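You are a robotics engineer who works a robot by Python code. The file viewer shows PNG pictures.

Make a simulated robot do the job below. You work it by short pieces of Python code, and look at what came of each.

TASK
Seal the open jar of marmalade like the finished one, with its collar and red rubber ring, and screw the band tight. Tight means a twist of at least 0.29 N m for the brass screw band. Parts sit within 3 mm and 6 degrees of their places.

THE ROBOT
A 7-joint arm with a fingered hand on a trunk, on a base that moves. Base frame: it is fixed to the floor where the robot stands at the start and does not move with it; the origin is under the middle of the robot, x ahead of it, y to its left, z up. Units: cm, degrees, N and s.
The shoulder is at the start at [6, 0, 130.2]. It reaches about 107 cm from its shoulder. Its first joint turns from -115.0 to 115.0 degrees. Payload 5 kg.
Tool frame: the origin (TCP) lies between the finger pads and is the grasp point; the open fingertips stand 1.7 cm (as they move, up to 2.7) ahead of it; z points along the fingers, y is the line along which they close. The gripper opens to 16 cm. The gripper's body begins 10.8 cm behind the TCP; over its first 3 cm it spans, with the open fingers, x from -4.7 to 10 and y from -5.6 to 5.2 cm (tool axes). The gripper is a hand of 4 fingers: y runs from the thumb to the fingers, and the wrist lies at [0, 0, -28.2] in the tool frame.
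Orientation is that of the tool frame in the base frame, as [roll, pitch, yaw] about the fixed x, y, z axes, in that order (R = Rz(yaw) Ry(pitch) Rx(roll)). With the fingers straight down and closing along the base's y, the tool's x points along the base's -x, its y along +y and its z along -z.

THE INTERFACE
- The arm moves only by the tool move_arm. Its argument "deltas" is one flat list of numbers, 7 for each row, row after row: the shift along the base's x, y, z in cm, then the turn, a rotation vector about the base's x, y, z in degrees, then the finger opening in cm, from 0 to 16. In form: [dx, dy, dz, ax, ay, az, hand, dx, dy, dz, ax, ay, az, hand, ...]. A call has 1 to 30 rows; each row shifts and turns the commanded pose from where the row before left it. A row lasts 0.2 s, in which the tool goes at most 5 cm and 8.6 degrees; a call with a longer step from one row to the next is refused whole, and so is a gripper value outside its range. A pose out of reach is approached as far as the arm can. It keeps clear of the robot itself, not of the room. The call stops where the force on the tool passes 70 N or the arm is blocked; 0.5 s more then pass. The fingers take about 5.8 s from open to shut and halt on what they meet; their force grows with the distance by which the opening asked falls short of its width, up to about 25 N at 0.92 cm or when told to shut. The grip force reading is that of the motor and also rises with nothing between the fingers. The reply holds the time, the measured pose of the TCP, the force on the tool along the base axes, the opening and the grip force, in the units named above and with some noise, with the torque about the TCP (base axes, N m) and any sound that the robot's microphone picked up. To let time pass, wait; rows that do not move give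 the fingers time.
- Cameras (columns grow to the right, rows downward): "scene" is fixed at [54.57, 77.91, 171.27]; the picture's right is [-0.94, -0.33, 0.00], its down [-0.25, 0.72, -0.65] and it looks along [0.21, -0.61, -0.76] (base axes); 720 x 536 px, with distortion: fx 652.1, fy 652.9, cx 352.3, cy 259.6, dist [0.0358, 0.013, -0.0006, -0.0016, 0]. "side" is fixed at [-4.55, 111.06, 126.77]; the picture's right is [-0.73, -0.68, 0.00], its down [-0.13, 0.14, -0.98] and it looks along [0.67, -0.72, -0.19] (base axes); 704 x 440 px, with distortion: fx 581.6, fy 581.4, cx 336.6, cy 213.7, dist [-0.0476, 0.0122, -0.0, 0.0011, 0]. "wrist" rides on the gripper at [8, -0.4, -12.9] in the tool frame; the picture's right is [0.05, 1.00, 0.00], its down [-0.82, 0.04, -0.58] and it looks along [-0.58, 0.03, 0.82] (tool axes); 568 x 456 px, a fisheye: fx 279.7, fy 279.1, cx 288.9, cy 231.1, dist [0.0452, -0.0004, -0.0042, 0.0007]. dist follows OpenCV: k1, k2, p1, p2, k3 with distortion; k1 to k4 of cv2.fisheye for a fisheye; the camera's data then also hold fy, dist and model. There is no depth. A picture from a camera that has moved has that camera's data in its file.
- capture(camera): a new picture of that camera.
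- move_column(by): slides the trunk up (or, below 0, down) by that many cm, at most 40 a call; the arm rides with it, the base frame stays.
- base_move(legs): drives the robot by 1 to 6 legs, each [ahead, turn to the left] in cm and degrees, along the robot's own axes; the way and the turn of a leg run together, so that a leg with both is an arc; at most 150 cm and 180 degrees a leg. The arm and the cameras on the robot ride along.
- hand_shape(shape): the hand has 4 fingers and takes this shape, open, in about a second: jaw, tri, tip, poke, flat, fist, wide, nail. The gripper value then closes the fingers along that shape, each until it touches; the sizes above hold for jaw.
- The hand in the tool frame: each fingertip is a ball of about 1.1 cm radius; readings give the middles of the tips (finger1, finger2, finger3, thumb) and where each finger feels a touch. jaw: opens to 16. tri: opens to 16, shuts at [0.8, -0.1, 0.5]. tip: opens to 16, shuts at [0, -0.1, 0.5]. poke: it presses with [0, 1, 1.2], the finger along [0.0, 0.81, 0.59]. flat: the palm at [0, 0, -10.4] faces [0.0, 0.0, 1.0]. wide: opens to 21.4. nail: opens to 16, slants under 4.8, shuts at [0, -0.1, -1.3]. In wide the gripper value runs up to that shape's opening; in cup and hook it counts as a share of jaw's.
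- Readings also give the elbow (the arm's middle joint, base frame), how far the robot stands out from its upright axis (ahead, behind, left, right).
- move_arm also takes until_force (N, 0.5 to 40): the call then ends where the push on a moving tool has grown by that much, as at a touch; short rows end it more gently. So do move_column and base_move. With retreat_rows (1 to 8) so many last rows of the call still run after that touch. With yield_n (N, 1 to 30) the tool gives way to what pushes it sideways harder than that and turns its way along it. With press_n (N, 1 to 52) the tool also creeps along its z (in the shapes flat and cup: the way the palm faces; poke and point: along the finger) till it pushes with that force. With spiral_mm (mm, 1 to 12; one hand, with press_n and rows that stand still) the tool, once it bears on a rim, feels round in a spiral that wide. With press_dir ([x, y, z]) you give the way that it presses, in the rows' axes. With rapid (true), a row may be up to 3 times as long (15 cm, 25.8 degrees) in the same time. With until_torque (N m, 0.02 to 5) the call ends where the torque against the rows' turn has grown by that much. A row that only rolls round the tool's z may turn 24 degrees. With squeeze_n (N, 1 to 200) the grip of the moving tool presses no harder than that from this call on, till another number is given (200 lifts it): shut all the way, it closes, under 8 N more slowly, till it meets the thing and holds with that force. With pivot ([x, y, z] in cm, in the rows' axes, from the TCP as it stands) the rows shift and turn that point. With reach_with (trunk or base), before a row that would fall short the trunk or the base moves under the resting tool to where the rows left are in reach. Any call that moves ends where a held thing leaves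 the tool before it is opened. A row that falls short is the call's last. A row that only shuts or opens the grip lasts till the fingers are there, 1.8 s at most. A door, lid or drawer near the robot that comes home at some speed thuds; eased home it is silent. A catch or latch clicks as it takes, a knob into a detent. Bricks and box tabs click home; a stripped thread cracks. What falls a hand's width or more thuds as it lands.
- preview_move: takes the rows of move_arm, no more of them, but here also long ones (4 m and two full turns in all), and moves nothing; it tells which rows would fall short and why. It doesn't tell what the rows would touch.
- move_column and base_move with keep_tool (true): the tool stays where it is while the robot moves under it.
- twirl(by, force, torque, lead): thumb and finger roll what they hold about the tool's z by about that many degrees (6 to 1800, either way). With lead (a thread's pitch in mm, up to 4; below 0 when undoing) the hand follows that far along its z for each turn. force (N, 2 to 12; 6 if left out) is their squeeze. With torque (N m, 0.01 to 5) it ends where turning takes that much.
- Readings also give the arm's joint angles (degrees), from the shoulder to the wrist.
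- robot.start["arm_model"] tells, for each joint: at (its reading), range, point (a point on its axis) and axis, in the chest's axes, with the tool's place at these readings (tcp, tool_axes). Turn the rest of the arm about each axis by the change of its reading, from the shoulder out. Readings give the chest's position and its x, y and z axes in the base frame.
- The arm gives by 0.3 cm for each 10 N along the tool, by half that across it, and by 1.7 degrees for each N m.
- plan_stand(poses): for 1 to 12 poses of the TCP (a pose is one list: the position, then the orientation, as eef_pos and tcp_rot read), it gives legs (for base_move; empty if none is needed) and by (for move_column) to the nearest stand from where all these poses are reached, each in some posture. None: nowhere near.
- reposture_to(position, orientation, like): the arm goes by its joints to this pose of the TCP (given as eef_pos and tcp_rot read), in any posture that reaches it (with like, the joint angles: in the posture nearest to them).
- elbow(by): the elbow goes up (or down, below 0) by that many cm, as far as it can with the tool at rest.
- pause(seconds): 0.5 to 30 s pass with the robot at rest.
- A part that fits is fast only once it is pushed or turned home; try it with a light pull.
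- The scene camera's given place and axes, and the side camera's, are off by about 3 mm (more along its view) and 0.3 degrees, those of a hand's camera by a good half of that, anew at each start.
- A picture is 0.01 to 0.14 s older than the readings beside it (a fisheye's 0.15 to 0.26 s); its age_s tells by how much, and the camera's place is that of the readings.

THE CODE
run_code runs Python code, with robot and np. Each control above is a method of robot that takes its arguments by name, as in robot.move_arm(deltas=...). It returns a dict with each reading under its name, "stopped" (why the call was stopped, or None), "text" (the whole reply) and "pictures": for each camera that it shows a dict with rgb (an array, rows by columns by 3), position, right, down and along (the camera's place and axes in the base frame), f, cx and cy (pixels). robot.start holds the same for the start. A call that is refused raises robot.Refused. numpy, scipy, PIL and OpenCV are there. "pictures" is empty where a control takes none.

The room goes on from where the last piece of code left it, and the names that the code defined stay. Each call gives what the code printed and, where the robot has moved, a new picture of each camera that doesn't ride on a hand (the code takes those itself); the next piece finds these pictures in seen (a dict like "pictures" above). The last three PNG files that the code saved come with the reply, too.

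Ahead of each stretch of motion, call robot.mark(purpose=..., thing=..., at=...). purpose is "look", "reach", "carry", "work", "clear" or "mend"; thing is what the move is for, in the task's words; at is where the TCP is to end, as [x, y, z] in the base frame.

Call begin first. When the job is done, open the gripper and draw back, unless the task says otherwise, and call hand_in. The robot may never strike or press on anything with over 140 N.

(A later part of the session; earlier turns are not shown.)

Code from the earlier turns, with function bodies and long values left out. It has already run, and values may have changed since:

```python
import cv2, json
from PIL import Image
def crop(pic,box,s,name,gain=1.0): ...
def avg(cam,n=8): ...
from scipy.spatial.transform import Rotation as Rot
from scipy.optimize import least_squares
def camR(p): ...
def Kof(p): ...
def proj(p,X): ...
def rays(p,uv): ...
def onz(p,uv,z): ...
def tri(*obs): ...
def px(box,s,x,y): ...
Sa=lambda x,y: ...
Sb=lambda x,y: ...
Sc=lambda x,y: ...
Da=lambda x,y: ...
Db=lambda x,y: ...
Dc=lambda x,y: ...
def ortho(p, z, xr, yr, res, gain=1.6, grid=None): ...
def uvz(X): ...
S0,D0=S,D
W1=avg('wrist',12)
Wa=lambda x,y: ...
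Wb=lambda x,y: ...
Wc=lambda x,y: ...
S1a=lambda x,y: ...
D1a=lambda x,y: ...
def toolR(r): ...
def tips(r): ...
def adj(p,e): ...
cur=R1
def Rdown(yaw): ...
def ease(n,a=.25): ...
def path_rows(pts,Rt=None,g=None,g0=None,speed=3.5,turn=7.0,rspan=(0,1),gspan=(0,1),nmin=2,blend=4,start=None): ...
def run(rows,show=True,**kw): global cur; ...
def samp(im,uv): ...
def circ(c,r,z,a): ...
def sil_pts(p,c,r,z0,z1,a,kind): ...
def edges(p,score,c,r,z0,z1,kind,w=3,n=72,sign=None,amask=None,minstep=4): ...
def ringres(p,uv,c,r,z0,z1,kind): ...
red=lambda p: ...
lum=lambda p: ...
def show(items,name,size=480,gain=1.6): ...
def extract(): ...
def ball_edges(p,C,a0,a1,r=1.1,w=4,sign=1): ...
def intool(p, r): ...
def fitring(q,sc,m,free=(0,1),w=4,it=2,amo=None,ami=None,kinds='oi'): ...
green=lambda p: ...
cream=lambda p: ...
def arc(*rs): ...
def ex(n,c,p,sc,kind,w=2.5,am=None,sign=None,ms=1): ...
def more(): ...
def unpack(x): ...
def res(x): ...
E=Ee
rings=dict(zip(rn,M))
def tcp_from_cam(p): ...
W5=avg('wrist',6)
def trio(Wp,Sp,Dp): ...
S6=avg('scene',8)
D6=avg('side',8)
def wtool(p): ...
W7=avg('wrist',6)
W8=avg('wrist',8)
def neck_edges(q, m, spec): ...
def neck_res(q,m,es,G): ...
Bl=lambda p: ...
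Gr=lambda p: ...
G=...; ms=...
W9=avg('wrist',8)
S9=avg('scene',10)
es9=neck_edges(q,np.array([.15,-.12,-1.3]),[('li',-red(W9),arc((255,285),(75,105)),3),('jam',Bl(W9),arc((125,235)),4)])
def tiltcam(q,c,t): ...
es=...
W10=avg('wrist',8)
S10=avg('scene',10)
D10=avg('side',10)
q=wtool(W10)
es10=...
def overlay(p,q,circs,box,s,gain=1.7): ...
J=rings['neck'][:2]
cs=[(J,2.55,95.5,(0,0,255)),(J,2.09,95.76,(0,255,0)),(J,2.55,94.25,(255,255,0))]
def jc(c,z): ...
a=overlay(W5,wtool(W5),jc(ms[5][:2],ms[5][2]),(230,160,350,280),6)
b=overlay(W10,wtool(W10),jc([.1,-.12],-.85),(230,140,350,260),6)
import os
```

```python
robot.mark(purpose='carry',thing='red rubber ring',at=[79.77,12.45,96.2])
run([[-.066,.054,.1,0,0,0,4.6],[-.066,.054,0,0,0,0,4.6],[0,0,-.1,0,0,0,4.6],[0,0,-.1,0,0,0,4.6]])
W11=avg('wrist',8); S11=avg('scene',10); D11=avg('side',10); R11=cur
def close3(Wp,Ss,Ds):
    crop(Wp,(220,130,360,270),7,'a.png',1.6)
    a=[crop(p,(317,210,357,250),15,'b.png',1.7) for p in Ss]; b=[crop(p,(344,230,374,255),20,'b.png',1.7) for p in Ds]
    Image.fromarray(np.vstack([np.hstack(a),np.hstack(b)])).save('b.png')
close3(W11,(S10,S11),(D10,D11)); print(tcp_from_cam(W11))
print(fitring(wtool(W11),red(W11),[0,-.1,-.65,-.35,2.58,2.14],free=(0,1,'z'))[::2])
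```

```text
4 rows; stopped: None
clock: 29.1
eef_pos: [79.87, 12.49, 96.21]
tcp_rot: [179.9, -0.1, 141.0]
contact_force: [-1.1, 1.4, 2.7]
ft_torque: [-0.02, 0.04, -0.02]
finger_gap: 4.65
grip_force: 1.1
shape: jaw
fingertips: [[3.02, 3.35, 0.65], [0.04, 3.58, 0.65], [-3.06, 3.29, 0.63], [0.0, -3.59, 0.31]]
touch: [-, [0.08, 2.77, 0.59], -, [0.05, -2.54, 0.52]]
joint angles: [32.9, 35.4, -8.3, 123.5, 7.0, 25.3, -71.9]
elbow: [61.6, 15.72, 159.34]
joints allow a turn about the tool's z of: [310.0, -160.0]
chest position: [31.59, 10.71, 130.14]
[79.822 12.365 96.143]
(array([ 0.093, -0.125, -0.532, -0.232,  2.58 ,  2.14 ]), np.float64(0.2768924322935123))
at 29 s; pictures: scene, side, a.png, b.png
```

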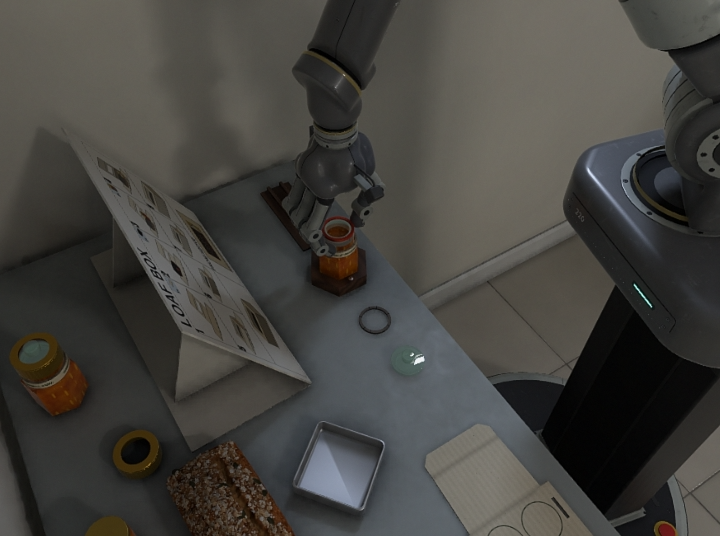

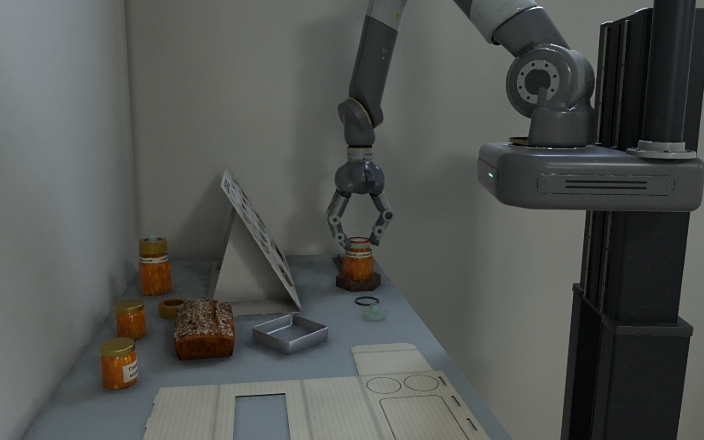

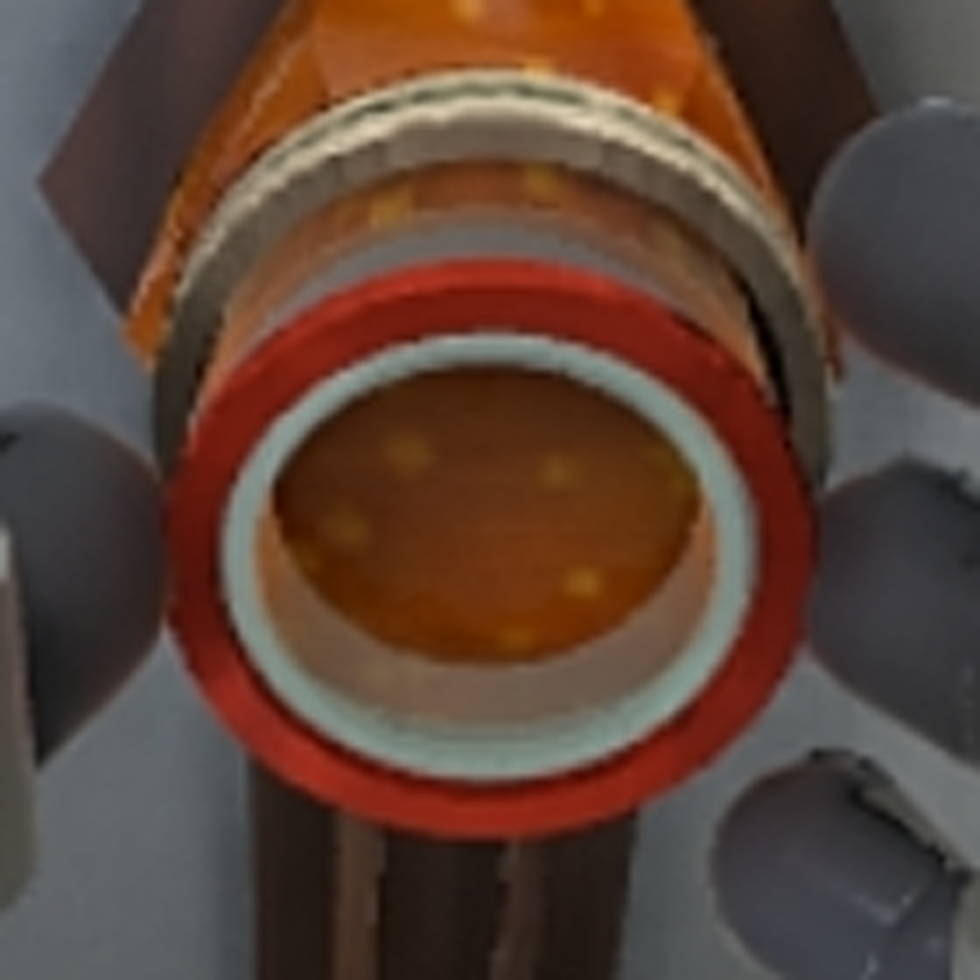

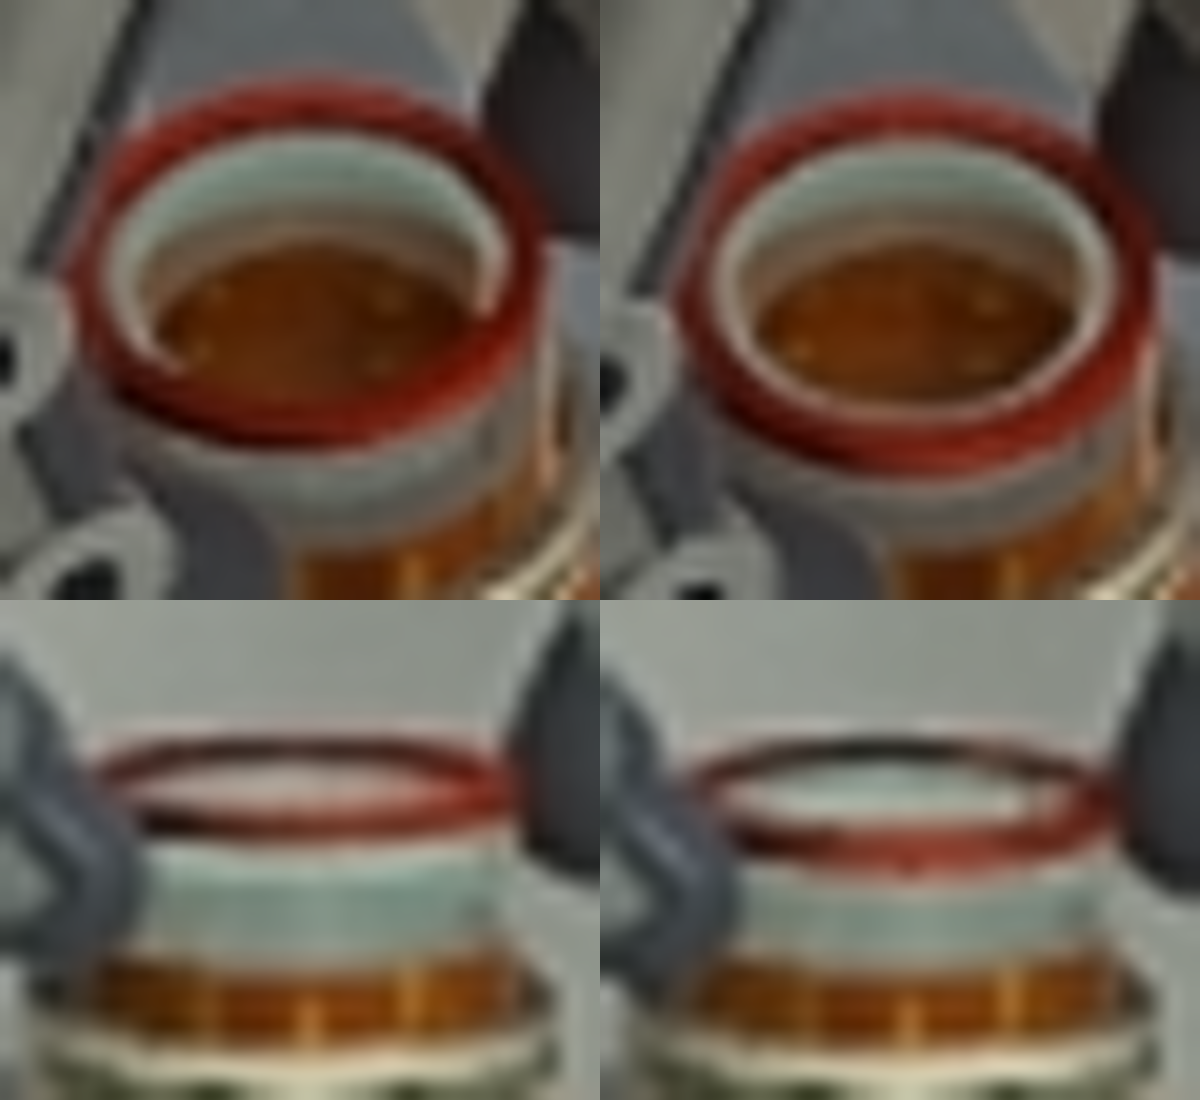

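```python
def jarfit(p,m0):
    q=wtool(p); m=np.array(m0,float)
    for it in range(2):
        es=neck_edges(q,m,[('li',-red(p),arc((255,105)),3),('jam',Bl(p),arc((125,235)),3)])
        s=least_squares(lambda x:np.r_[neck_res(q,x,es,G),(x[2]-m0[2])/.1],m,loss='soft_l1',f_scale=.3); m=s.x
    print('jar',m,np.median(abs(s.fun))); return m
m=jarfit(W11,[0,-.12,-.7])
cs=jc(m[:2],m[2])[:3]+[(m[:2],2.58,m[2]+.3,(255,255,255)),(m[:2],2.14,m[2]+.3,(0,255,255))]
a=overlay(W11,wtool(W11),cs,(235,155,345,260),10,2.0); os.remove('t.png'); Image.fromarray(a).save('a.png')
print(np.c_[np.arange(228,254),W11['rgb'][228:254,287:293].mean(1)].round(0))
print(np.c_[np.arange(163,187),W11['rgb'][163:187,288:294].mean(1)].round(0))
```

```text
jar [-0.064 -0.117 -0.82 ] 0.11492846245997733
[[228.  70.  57.  47.]
 [229.  69.  57.  47.]
 [230.  70.  57.  47.]
 [231.  70.  57.  48.]
 [232.  67.  57.  48.]
 [233.  69.  64.  55.]
 [234.  70.  70.  62.]
 [235.  66.  70.  63.]
 [236.  74.  81.  74.]
 [237.  74.  83.  76.]
 [238.  76.  87.  80.]
 [239.  81.  90.  84.]
 [240.  85.  84.  79.]
 [241.  65.  46.  41.]
 [242.  54.  17.  11.]
 [243.  63.  12.   5.]
 [244.  80.  20.  10.]
 [245.  93.  26.  16.]
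 [246.  94.  24.  14.]
 [247.  93.  24.  14.]
 [248.  88.  28.  19.]
 [249.  64.  23.  16.]
 [250.  31.  12.   7.]
 [251.  24.  15.  11.]
 [252.  24.  19.  15.]
 [253.  25.  19.  16.]]
[[163.  66.  60.  56.]
 [164.  65.  60.  58.]
 [165.  69.  59.  56.]
 [166.  81.  54.  48.]
 [167.  87.  35.  26.]
 [168.  98.  28.  17.]
 [169. 101.  29.  18.]
 [170.  93.  26.  16.]
 [171.  75.  15.   6.]
 [172.  74.  18.   9.]
 [173.  74.  18.  10.]
 [174.  74.  19.  10.]
 [175.  71.  18.  10.]
 [176.  68.  26.  18.]
 [177.  71.  49.  43.]
 [178.  92.  90.  86.]
 [179.  80.  88.  84.]
 [180.  73.  79.  75.]
 [181.  58.  55.  50.]
 [182.  40.  27.  19.]
 [183.  35.  15.   4.]
 [184.  41.  18.   5.]
 [185.  44.  20.   6.]
 [186.  46.  22.   7.]]
at 29 s; pictures: a.png
```

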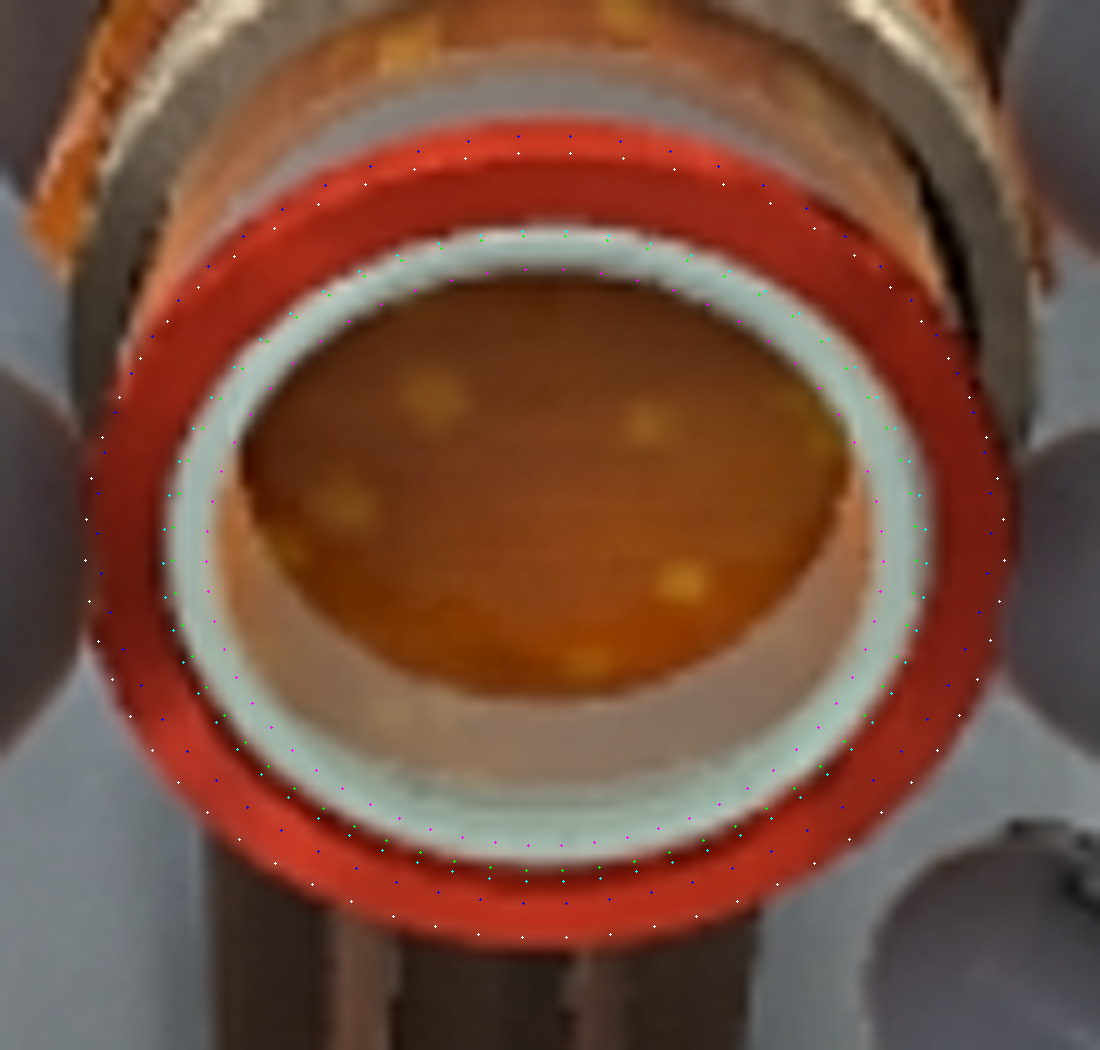

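```python
tgt=[63.83,26.05,90.2]
rows=path_rows([[79.85,12.47,100.6],[72,19.1,100.2],[63.83,26.05,96],tgt],Rdown(141),g=3.8,g0=6.3,gspan=(.3,.6),speed=2.8,blend=3)
print(robot.preview_move(deltas=[float(v) for v in rows.ravel()])['text'])
print(np.array(cur['eef_pos'])+np.cumsum(rows[:,:3],0))
robot.mark(purpose='clear',thing='red rubber ring',at=[79.85,12.47,96.2])
run([[0,0,0,0,0,0,6.3]],show=False); print(cur['fingertips'],cur['eef_pos'],cur.get('touch'))
W12=avg('wrist',4)
robot.mark(purpose='reach',thing='glass lid',at=tgt)
run(rows)
W13=avg('wrist',8); S13=avg('scene',10); D13=avg('side',10); R13=cur
close3(W12,(S11,S13),(D11,D13)); crop(W13,(190,100,390,280),5,'c.png',1.5); print(tcp_from_cam(W13))
```

```text
every row is in reach
fingertips at the last pose, as now bent (base frame): [[63.4, 30.4, 89.5], [65.9, 28.7, 89.4], [68.1, 26.6, 89.5], [61.4, 23.2, 89.7]]
[[ 79.866  12.486  96.982]
 [ 79.854  12.484  98.508]
 [ 78.923  13.256 100.263]
 [ 76.925  14.94  100.451]
 [ 74.912  16.641 100.348]
 [ 72.904  18.338 100.152]
 [ 70.941  20.002  99.588]
 [ 69.053  21.607  98.685]
 [ 67.183  23.198  97.724]
 [ 65.335  24.77   96.695]
 [ 64.046  25.867  94.744]
 [ 63.83   26.05   92.499]
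 [ 63.83   26.05   90.972]
 [ 63.83   26.05   90.2  ]]
[[2.99, 4.02, 0.6], [0.01, 4.17, 0.64], [-2.91, 4.12, 0.61], [-0.04, -4.36, 0.38]] [79.73, 12.37, 96.18] None
14 rows; stopped: None
clock: 33.5
eef_pos: [63.49, 25.92, 90.08]
tcp_rot: [180.0, 0.1, 140.9]
contact_force: [0.7, -0.4, -1.1]
ft_torque: [-0.01, -0.01, 0.01]
finger_gap: 3.94
grip_force: 0.1
shape: jaw
fingertips: [[3.06, 2.91, 0.51], [0.0, 2.93, 0.53], [-2.99, 2.81, 0.6], [-0.1, -3.21, 0.42]]
joint angles: [16.0, 39.1, 1.2, 143.4, 18.5, -3.0, -45.3]
elbow: [61.92, 24.47, 157.56]
joints allow a turn about the tool's z of: [280.0, -280.0]
chest position: [31.58, 10.72, 130.13]
[63.738 25.79  90.097]
at 34 s; pictures: scene, side, a.png, b.png, c.png
```

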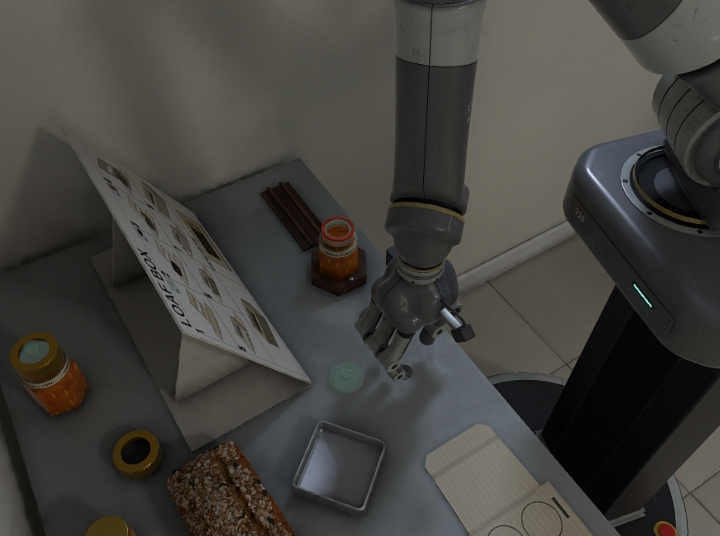

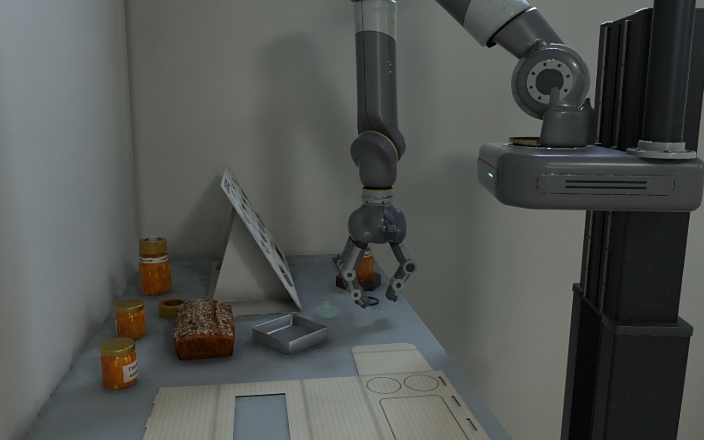

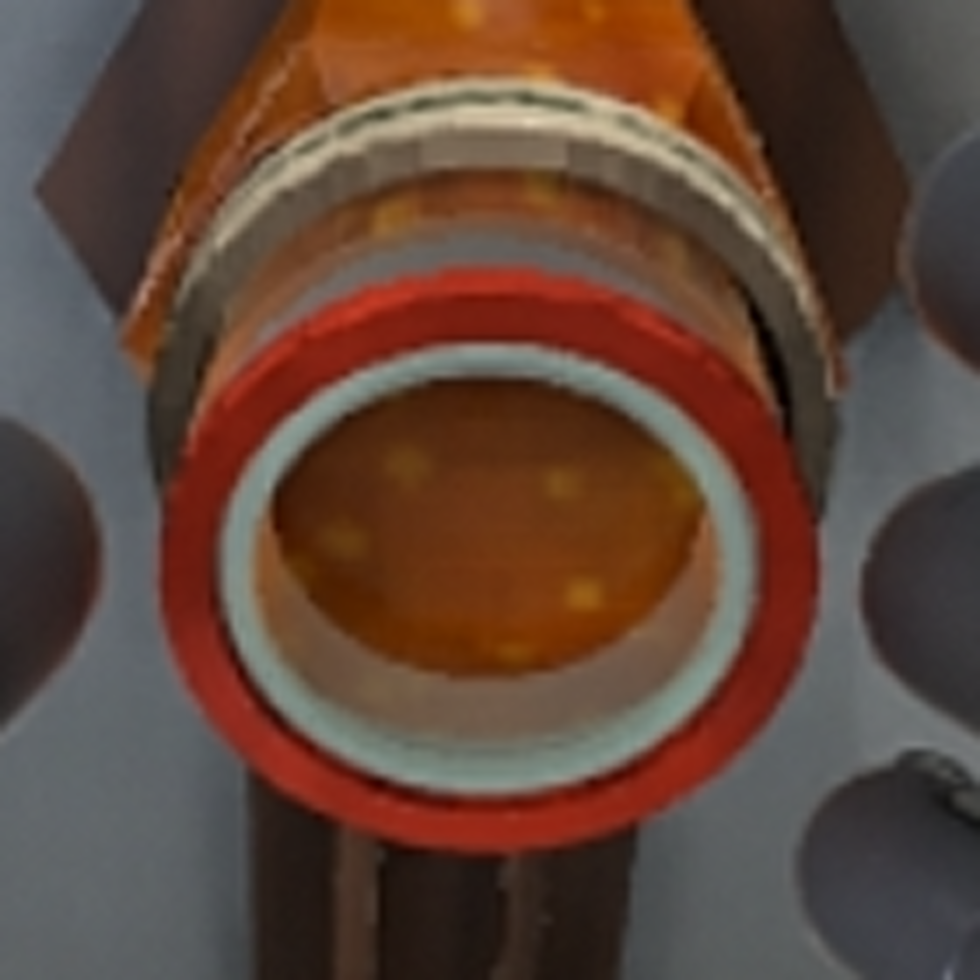

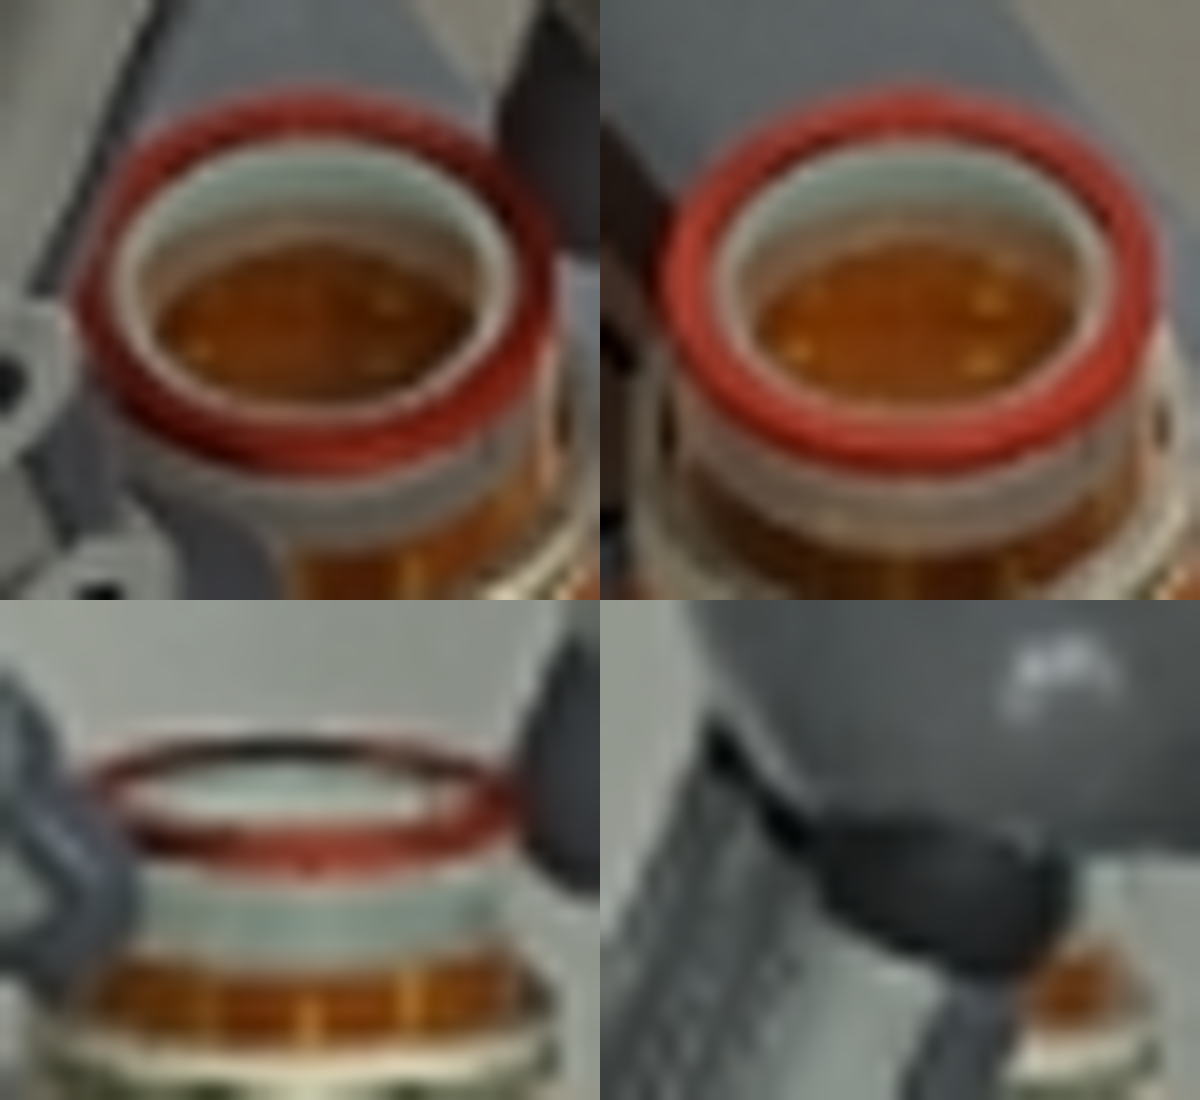

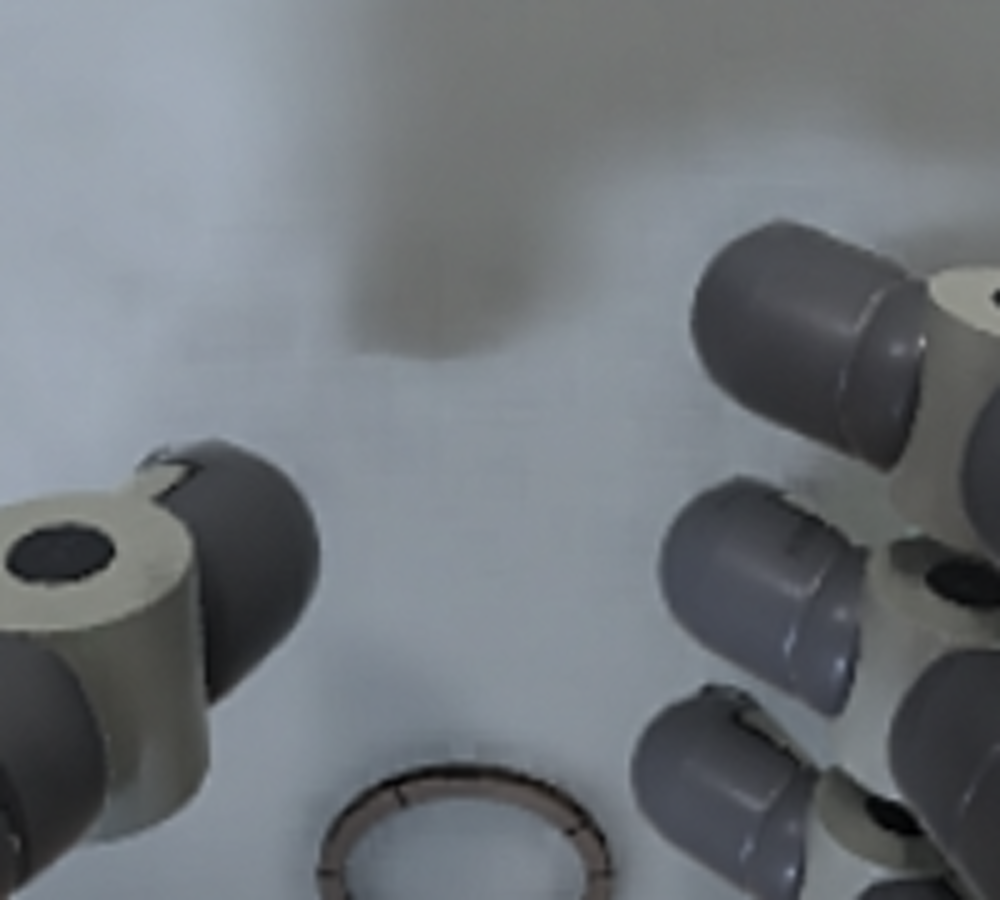

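```python
print(R13['text'])
S13=avg('scene',20); D13=avg('side',20)
a=crop(S13,(315,350,375,405),10,'a.png',1.9); b=crop(D13,(307,295,347,325),15,'a.png',1.7)
c=crop(S0,(378,333,438,388),10,'a.png',1.7); d=crop(D0,(355,297,395,327),15,'a.png',1.7)
Image.fromarray(np.vstack([np.hstack([a,c]),np.hstack([b,d])])).save('a.png')
crop(W13,(0,0,568,456),2,'b.png',1.4)
Image.fromarray(np.clip(128+3*(S13['rgb']-S11['rgb']*np.median(S13['rgb']/np.maximum(S11['rgb'],1))),0,255).astype(np.uint8)).resize((1080,804)).save('c.png')
```

```text
clock: 33.5
eef_pos: [63.49, 25.92, 90.08]
tcp_rot: [180.0, 0.1, 140.9]
contact_force: [0.7, -0.4, -1.1]
ft_torque: [-0.01, -0.01, 0.01]
finger_gap: 3.94
grip_force: 0.1
shape: jaw
fingertips: [[3.06, 2.91, 0.51], [0.0, 2.93, 0.53], [-2.99, 2.81, 0.6], [-0.1, -3.21, 0.42]]
joint angles: [16.0, 39.1, 1.2, 143.4, 18.5, -3.0, -45.3]
elbow: [61.92, 24.47, 157.56]
joints allow a turn about the tool's z of: [280.0, -280.0]
trunk travel left (down, up): [-91.1, 7.9]
robot x, y, heading: [31.52, 10.75, 37.5]
stands out: [43.2, 30.2, 34.5, 34.5]
chest position: [31.58, 10.72, 130.13]
chest axes: [[0.7914, 0.6112, 0.0], [-0.6112, 0.7914, -0.0001], [-0.0001, 0.0001, 1.0]]
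at 34 s; pictures: a.png, b.png, c.png
```

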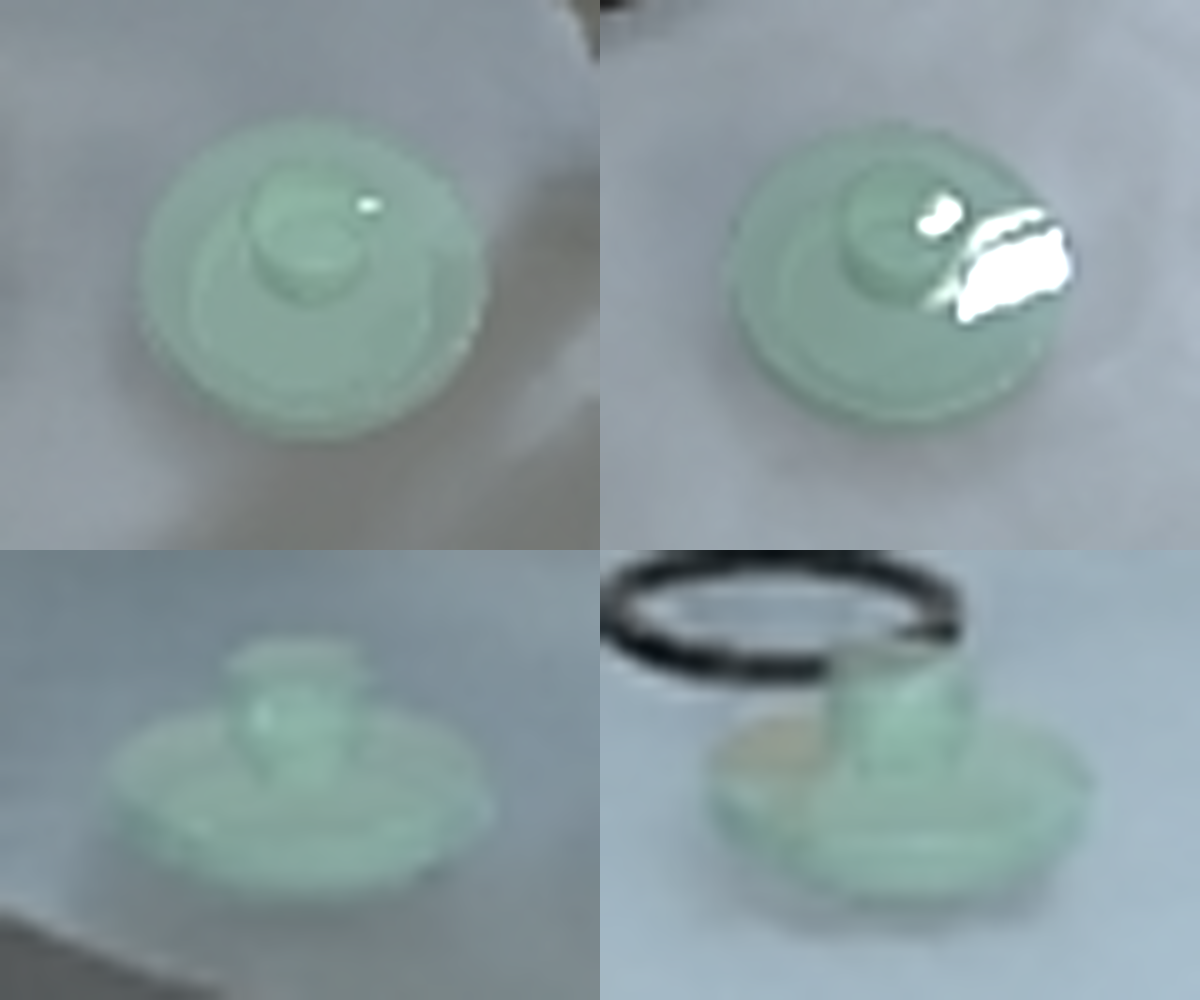

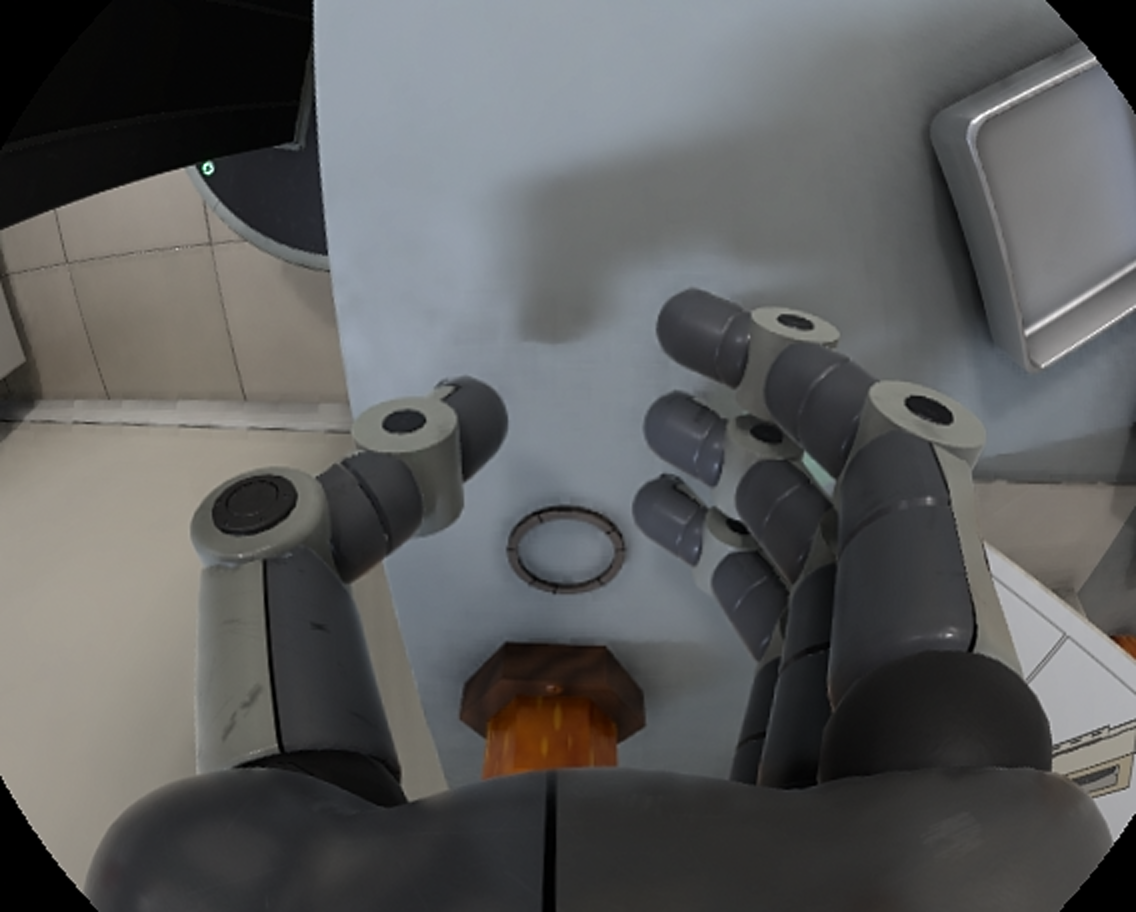

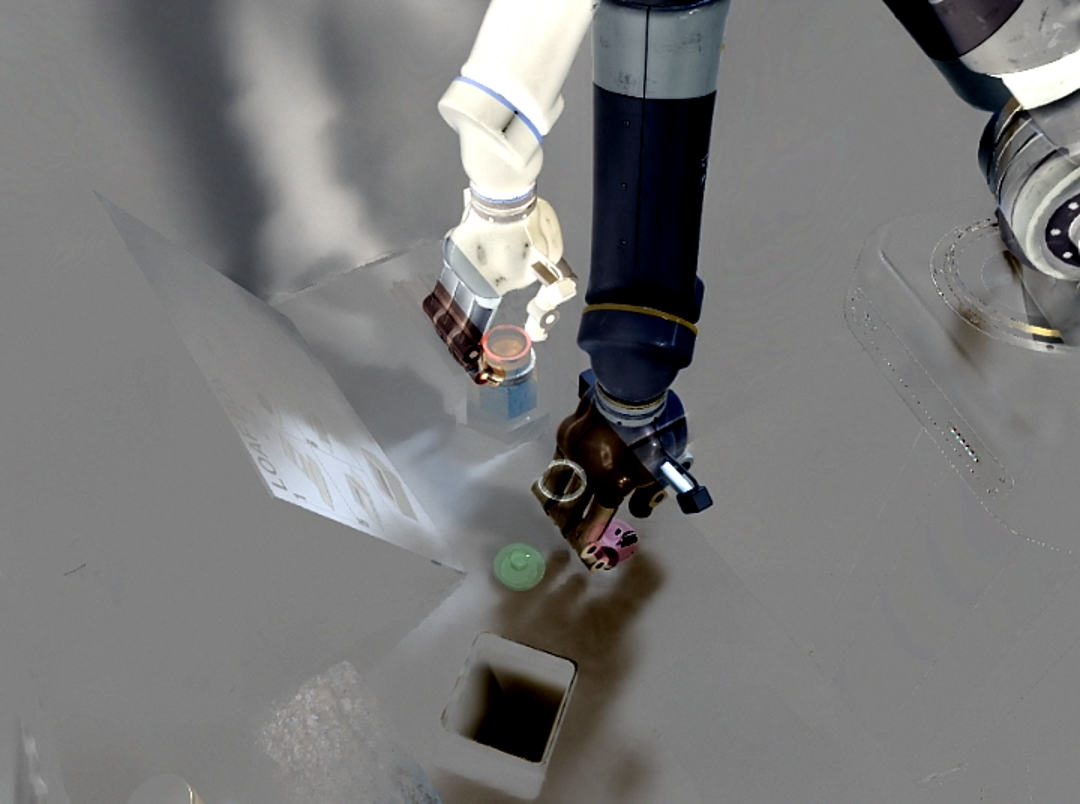

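```python
gb=lambda p:p['rgb'][...,1]-p['rgb'][...,2]*.6-p['rgb'][...,0]*.4
s_,d_=adj(S13,E['s']),adj(D13,E['d'])
Xd,r=tri((s_,px((315,350),10,311,278)),(d_,px((307,295),15,300,785-550)));print('disc',Xd,uvz(Xd),r)
Xk,r=tri((s_,px((315,350),10,309,216)),(d_,px((307,295),15,298,660-550)));print('knob top',Xk,uvz(Xk),r)
print('old knob top',tri((adj(S0,E['s']),px((378,333),10,902-600,216)),(adj(D0,E['d']),px((355,297),15,900-600,662-550)),(adj(W1,E['w']),Wc(812,766))))
m,es,e=fitring(s_,gb(S13),[Xd[0],Xd[1],85.75,86.2,2.6,0],free=(0,1,4),w=2.5,kinds='o');print(m,e)
cs=[(m[:2],2.6,86.2,(0,0,255)),(m[:2],2.6,85.75,(0,0,255)),(m[:2],1.8,85,(255,0,255)),(m[:2],.95,87.7,(255,0,0)),(m[:2],.95,86.2,(255,255,0))]
a=overlay(S13,s_,cs,(325,357,367,399),15);b=overlay(D13,d_,cs,(312,295,342,325),21); os.remove('t.png'); Image.fromarray(np.hstack([a,b])).save('a.png')
print('sign corner',uvz(tri((adj(S0,E['s']),Sa(355,1115)),(adj(D0,E['d']),Dc(845,360)))[0]))
print('sign top',uvz(tri((adj(S0,E['s']),(181,332)),(adj(D0,E['d']),(221,184)))[0]))
print('tin',uvz(onz(s_,[(322,421),(385,442),(363,512),(292,487)],87.7)))
```

```text
disc [71.632 31.756 85.993] [35.597 69.803 85.993] [array([ 0.69, -0.48]), array([-0.59,  0.19])]
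knob top [71.658 31.744 87.733] [35.624 69.81  87.733] [array([ 0.64, -0.45]), array([-0.55,  0.17])]
old knob top (array([63.907, 25.987, 87.641]), [array([ 0.04, -0.33]), array([-0.03,  0.25]), array([0.17, 0.18])])
Traceback (most recent call last):
  File "code14", line 21, in rs
    mm=mk(x); return np.concatenate([ringres(q,e,mm[:2],mm[4 if kd=='o' else 5],mm[2],mm[3],kd) for kd,e in es.items()])
                                     ~~~~~~~^^^^^^^^^^^^^^^^^^^^^^^^^^^^^^^^^^^^^^^^^^^^^^^^^^^
  File "code11", line 21, in ringres
    A=np.atleast_2d(onz(p,uv,z0))[:,:2]-c[:2];B=np.atleast_2d(onz(p,uv,z1))[:,:2]-c[:2]
                    ~~~^^^^^^^^^
  File "code3", line 28, in onz
    d=rays(p,uv); t=(z-p['position'][2])/d[:,2]; return np.squeeze(p['position']+d*t[:,None])
  File "code3", line 24, in rays
    n=cv2.undistortPoints(uv,Kof(p),np.array(p['dist'],float)).reshape(-1,2)
      ~~~~~~~~~~~~~~~~~~~^^^^^^^^^^^^^^^^^^^^^^^^^^^^^^^^^^^^^
cv2.error: OpenCV(4.12.0) /io/opencv/modules/calib3d/src/undistort.dispatch.cpp:347: error: (-215:Assertion failed) CV_IS_MAT(_src) && CV_IS_MAT(_dst) && (_src->rows == 1 || _src->cols == 1) && (_dst->rows == 1 || _dst->cols == 1) && _src->cols + _src->rows - 1 == _dst->rows + _dst->cols - 1 && (CV_MAT_TYPE(_src->type) == CV_32FC2 || CV_MAT_TYPE(_src->type) == CV_64FC2) && (CV_MAT_TYPE(_dst->type) == CV_32FC2 || CV_MAT_TYPE(_dst->type) == CV_64FC2) in function 'cvUndistortPointsInternal'
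at 34 s; pictures: none, as the robot has not moved
```

```python
edges.__defaults__=(3,72,None,None,.8)
m,es,e=fitring(s_,gb(S13),[Xd[0],Xd[1],85.75,86.2,2.6,0],free=(0,1,4),w=2.5,kinds='o');print(m,e)
print('sign corner',uvz(tri((adj(S0,E['s']),Sa(355,1115)),(adj(D0,E['d']),Dc(845,360)))[0]))
print('sign top',uvz(tri((adj(S0,E['s']),(181,332)),(adj(D0,E['d']),(221,184)))[0]))
tin=uvz(onz(s_,[(322,421),(385,442),(363,512),(292,487)],87.7));print('tin',tin)
tgt=[71.58,31.85,90.2]
robot.mark(purpose='reach',thing='glass lid',at=tgt)
rows=path_rows([[65.5,27.4,92.6],[71.58,31.85,92.6],tgt],Rdown(210),g=3.8,speed=2.5,turn=8.3,rspan=(0,.85),blend=2)
run(rows)
W14=avg('wrist',8); S14=avg('scene',8); D14=avg('side',8); R14=cur
crop(W14,(0,0,568,456),2,'a.png',1.4); crop(W14,(225,120,355,250),8,'b.png',1.6); print(tcp_from_cam(W14))
```

```text
[71.722 31.792 85.75  86.2    2.565  0.   ] 0.11454878719348341
sign corner [37.79  74.653 85.595]
sign top [ 37.272  89.605 111.55 ]
tin [[30.642 76.782 87.7  ]
 [23.466 71.09  87.7  ]
 [17.229 78.595 87.7  ]
 [24.761 84.668 87.7  ]]
12 rows; stopped: None
clock: 36.5
eef_pos: [71.78, 31.78, 90.16]
tcp_rot: [-179.7, -0.1, -150.2]
contact_force: [-0.3, 0.6, 0.0]
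ft_torque: [-0.01, 0.0, 0.01]
finger_gap: 3.94
grip_force: 0.0
shape: jaw
fingertips: [[3.06, 2.91, 0.51], [0.0, 2.93, 0.53], [-2.99, 2.81, 0.6], [-0.1, -3.21, 0.42]]
joint angles: [14.2, 41.8, 3.2, 127.9, -16.6, 12.3, -83.6]
elbow: [62.37, 25.79, 156.11]
joints allow a turn about the tool's z of: [350.0, -130.0]
chest position: [31.59, 10.71, 130.18]
[71.859 31.683 90.333]
at 36 s; pictures: scene, side, a.png, b.png
```

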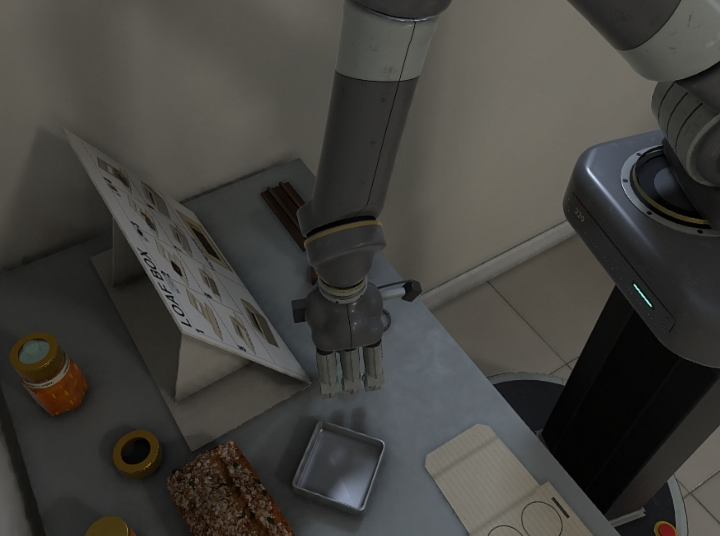

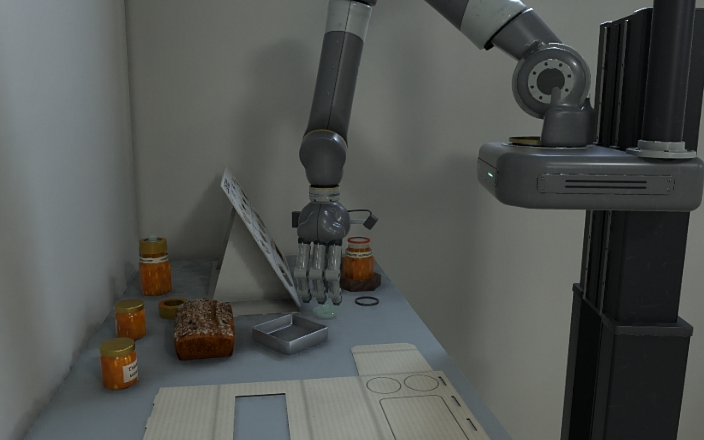

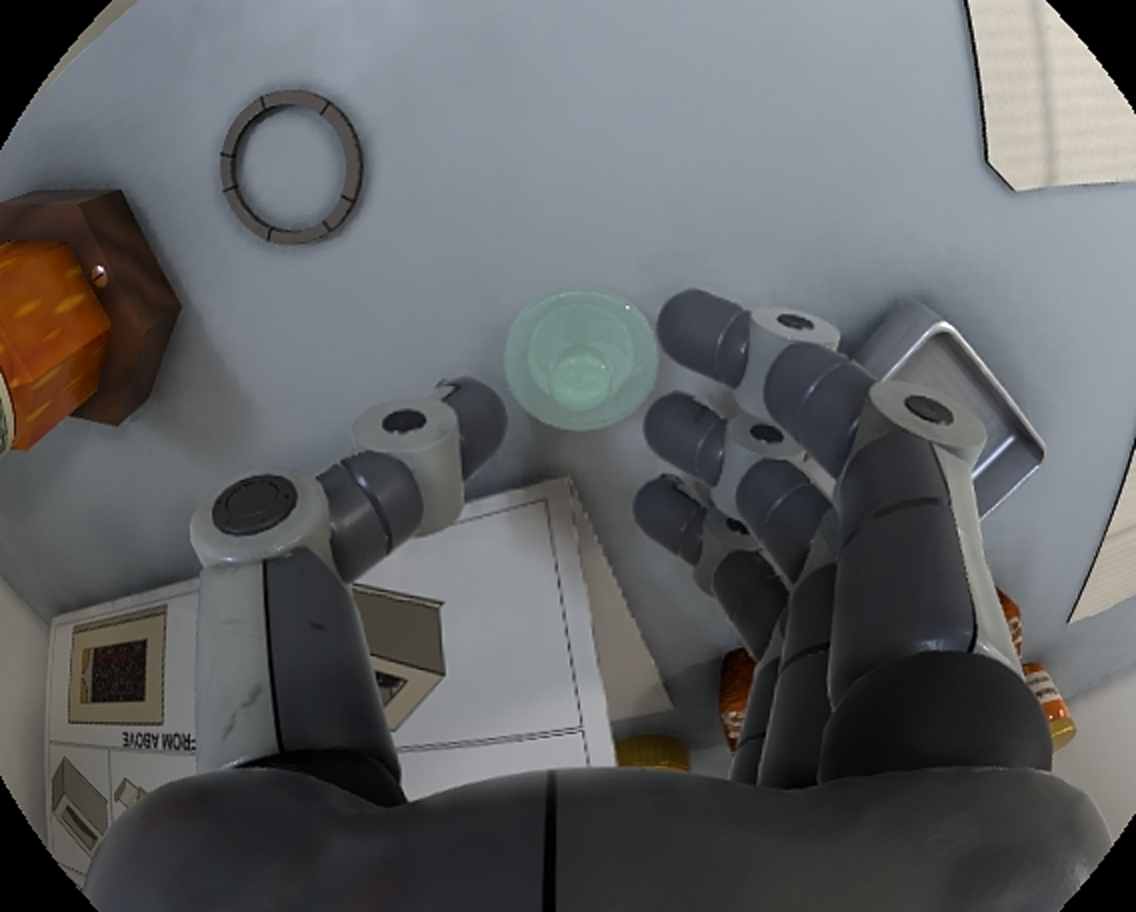

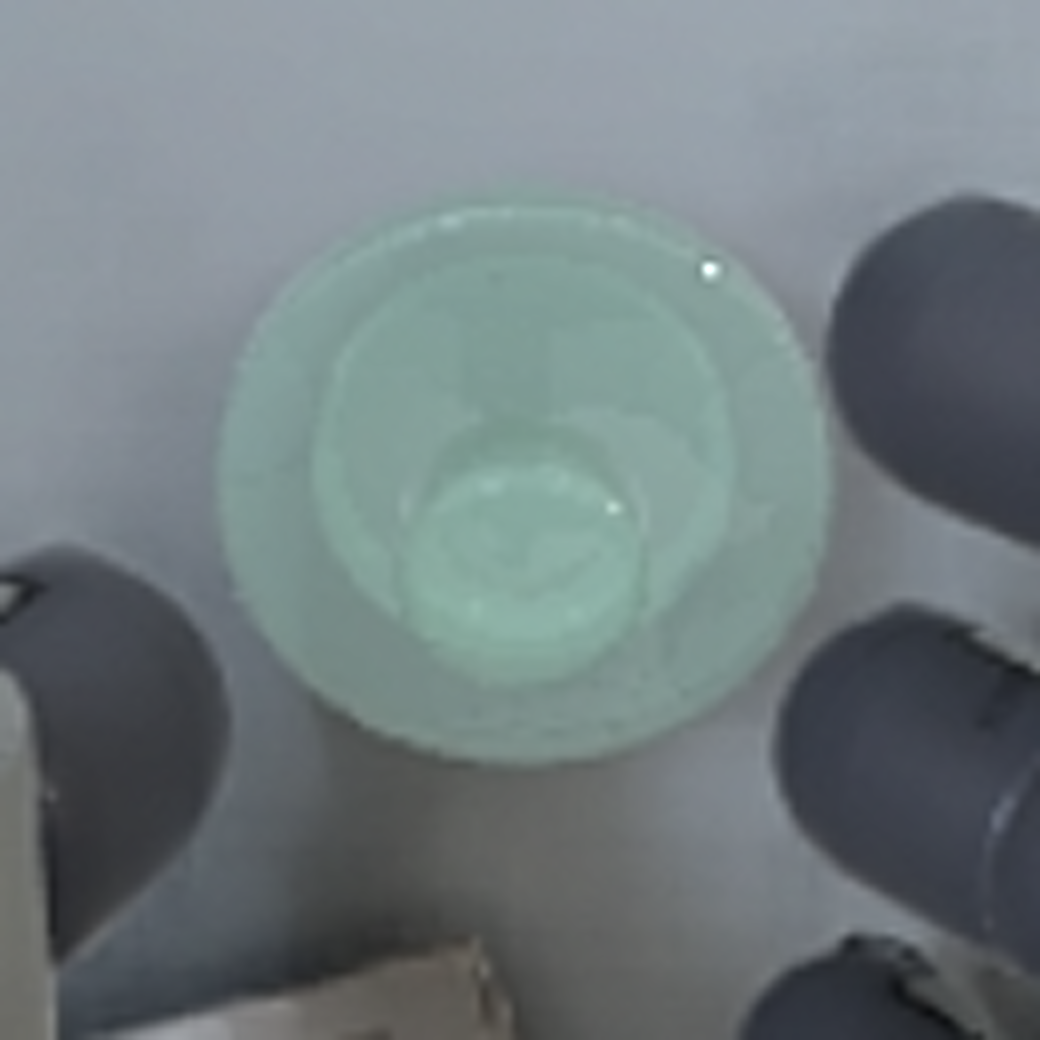

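```python
q=wtool(W14)
md,es,e=fitring(adj(W14,E['w']),-Bl(W14),rings['dark'],free=(0,1,'z'));print('dark',md,e)
m,es,e=fitring(q,gb(W14),[0,-.1,-4.45,-4.05,2.56,0],free=(0,1,'z'),w=5,kinds='o');print(m,e)
m,es,e=fitring(q,gb(W14),[0,-.1,-4.45,-4.05,2.56,0],free=(0,1,4,3),w=5,kinds='o');print(m,e)
z=-90.22
def lidc(c,z): return [(c,2.56,z+86.15,(0,0,255)),(c,2.56,z+85.77,(0,0,255)),(c,1.75,z+85,(255,0,255)),(c,1.75,z+85.77,(255,0,255)),(c,.95,z+87.7,(255,0,0)),(c,.8,z+86.15,(255,255,0))]
a=overlay(W14,q,lidc(m[:2],z),(245,135,335,225),10); Image.fromarray(a).save('a.png')
a=overlay(S13,s_,lidc([71.72,31.79],0),(325,357,367,399),15);b=overlay(D13,d_,lidc([71.56,31.67],0),(312,295,342,325),21); os.remove('t.png'); Image.fromarray(np.hstack([a,b])).save('b.png')
```

```text
dark [70.934 19.989 85.117 85.372  2.62   2.117] 0.2382203520914854
[ 0.227 -0.168 -4.269 -3.869  2.56   0.   ] 0.2361522334414165
[ 0.208 -0.173 -4.45  -3.849  2.539  0.   ] 0.1675689251336178
at 36 s; pictures: a.png, b.png
```

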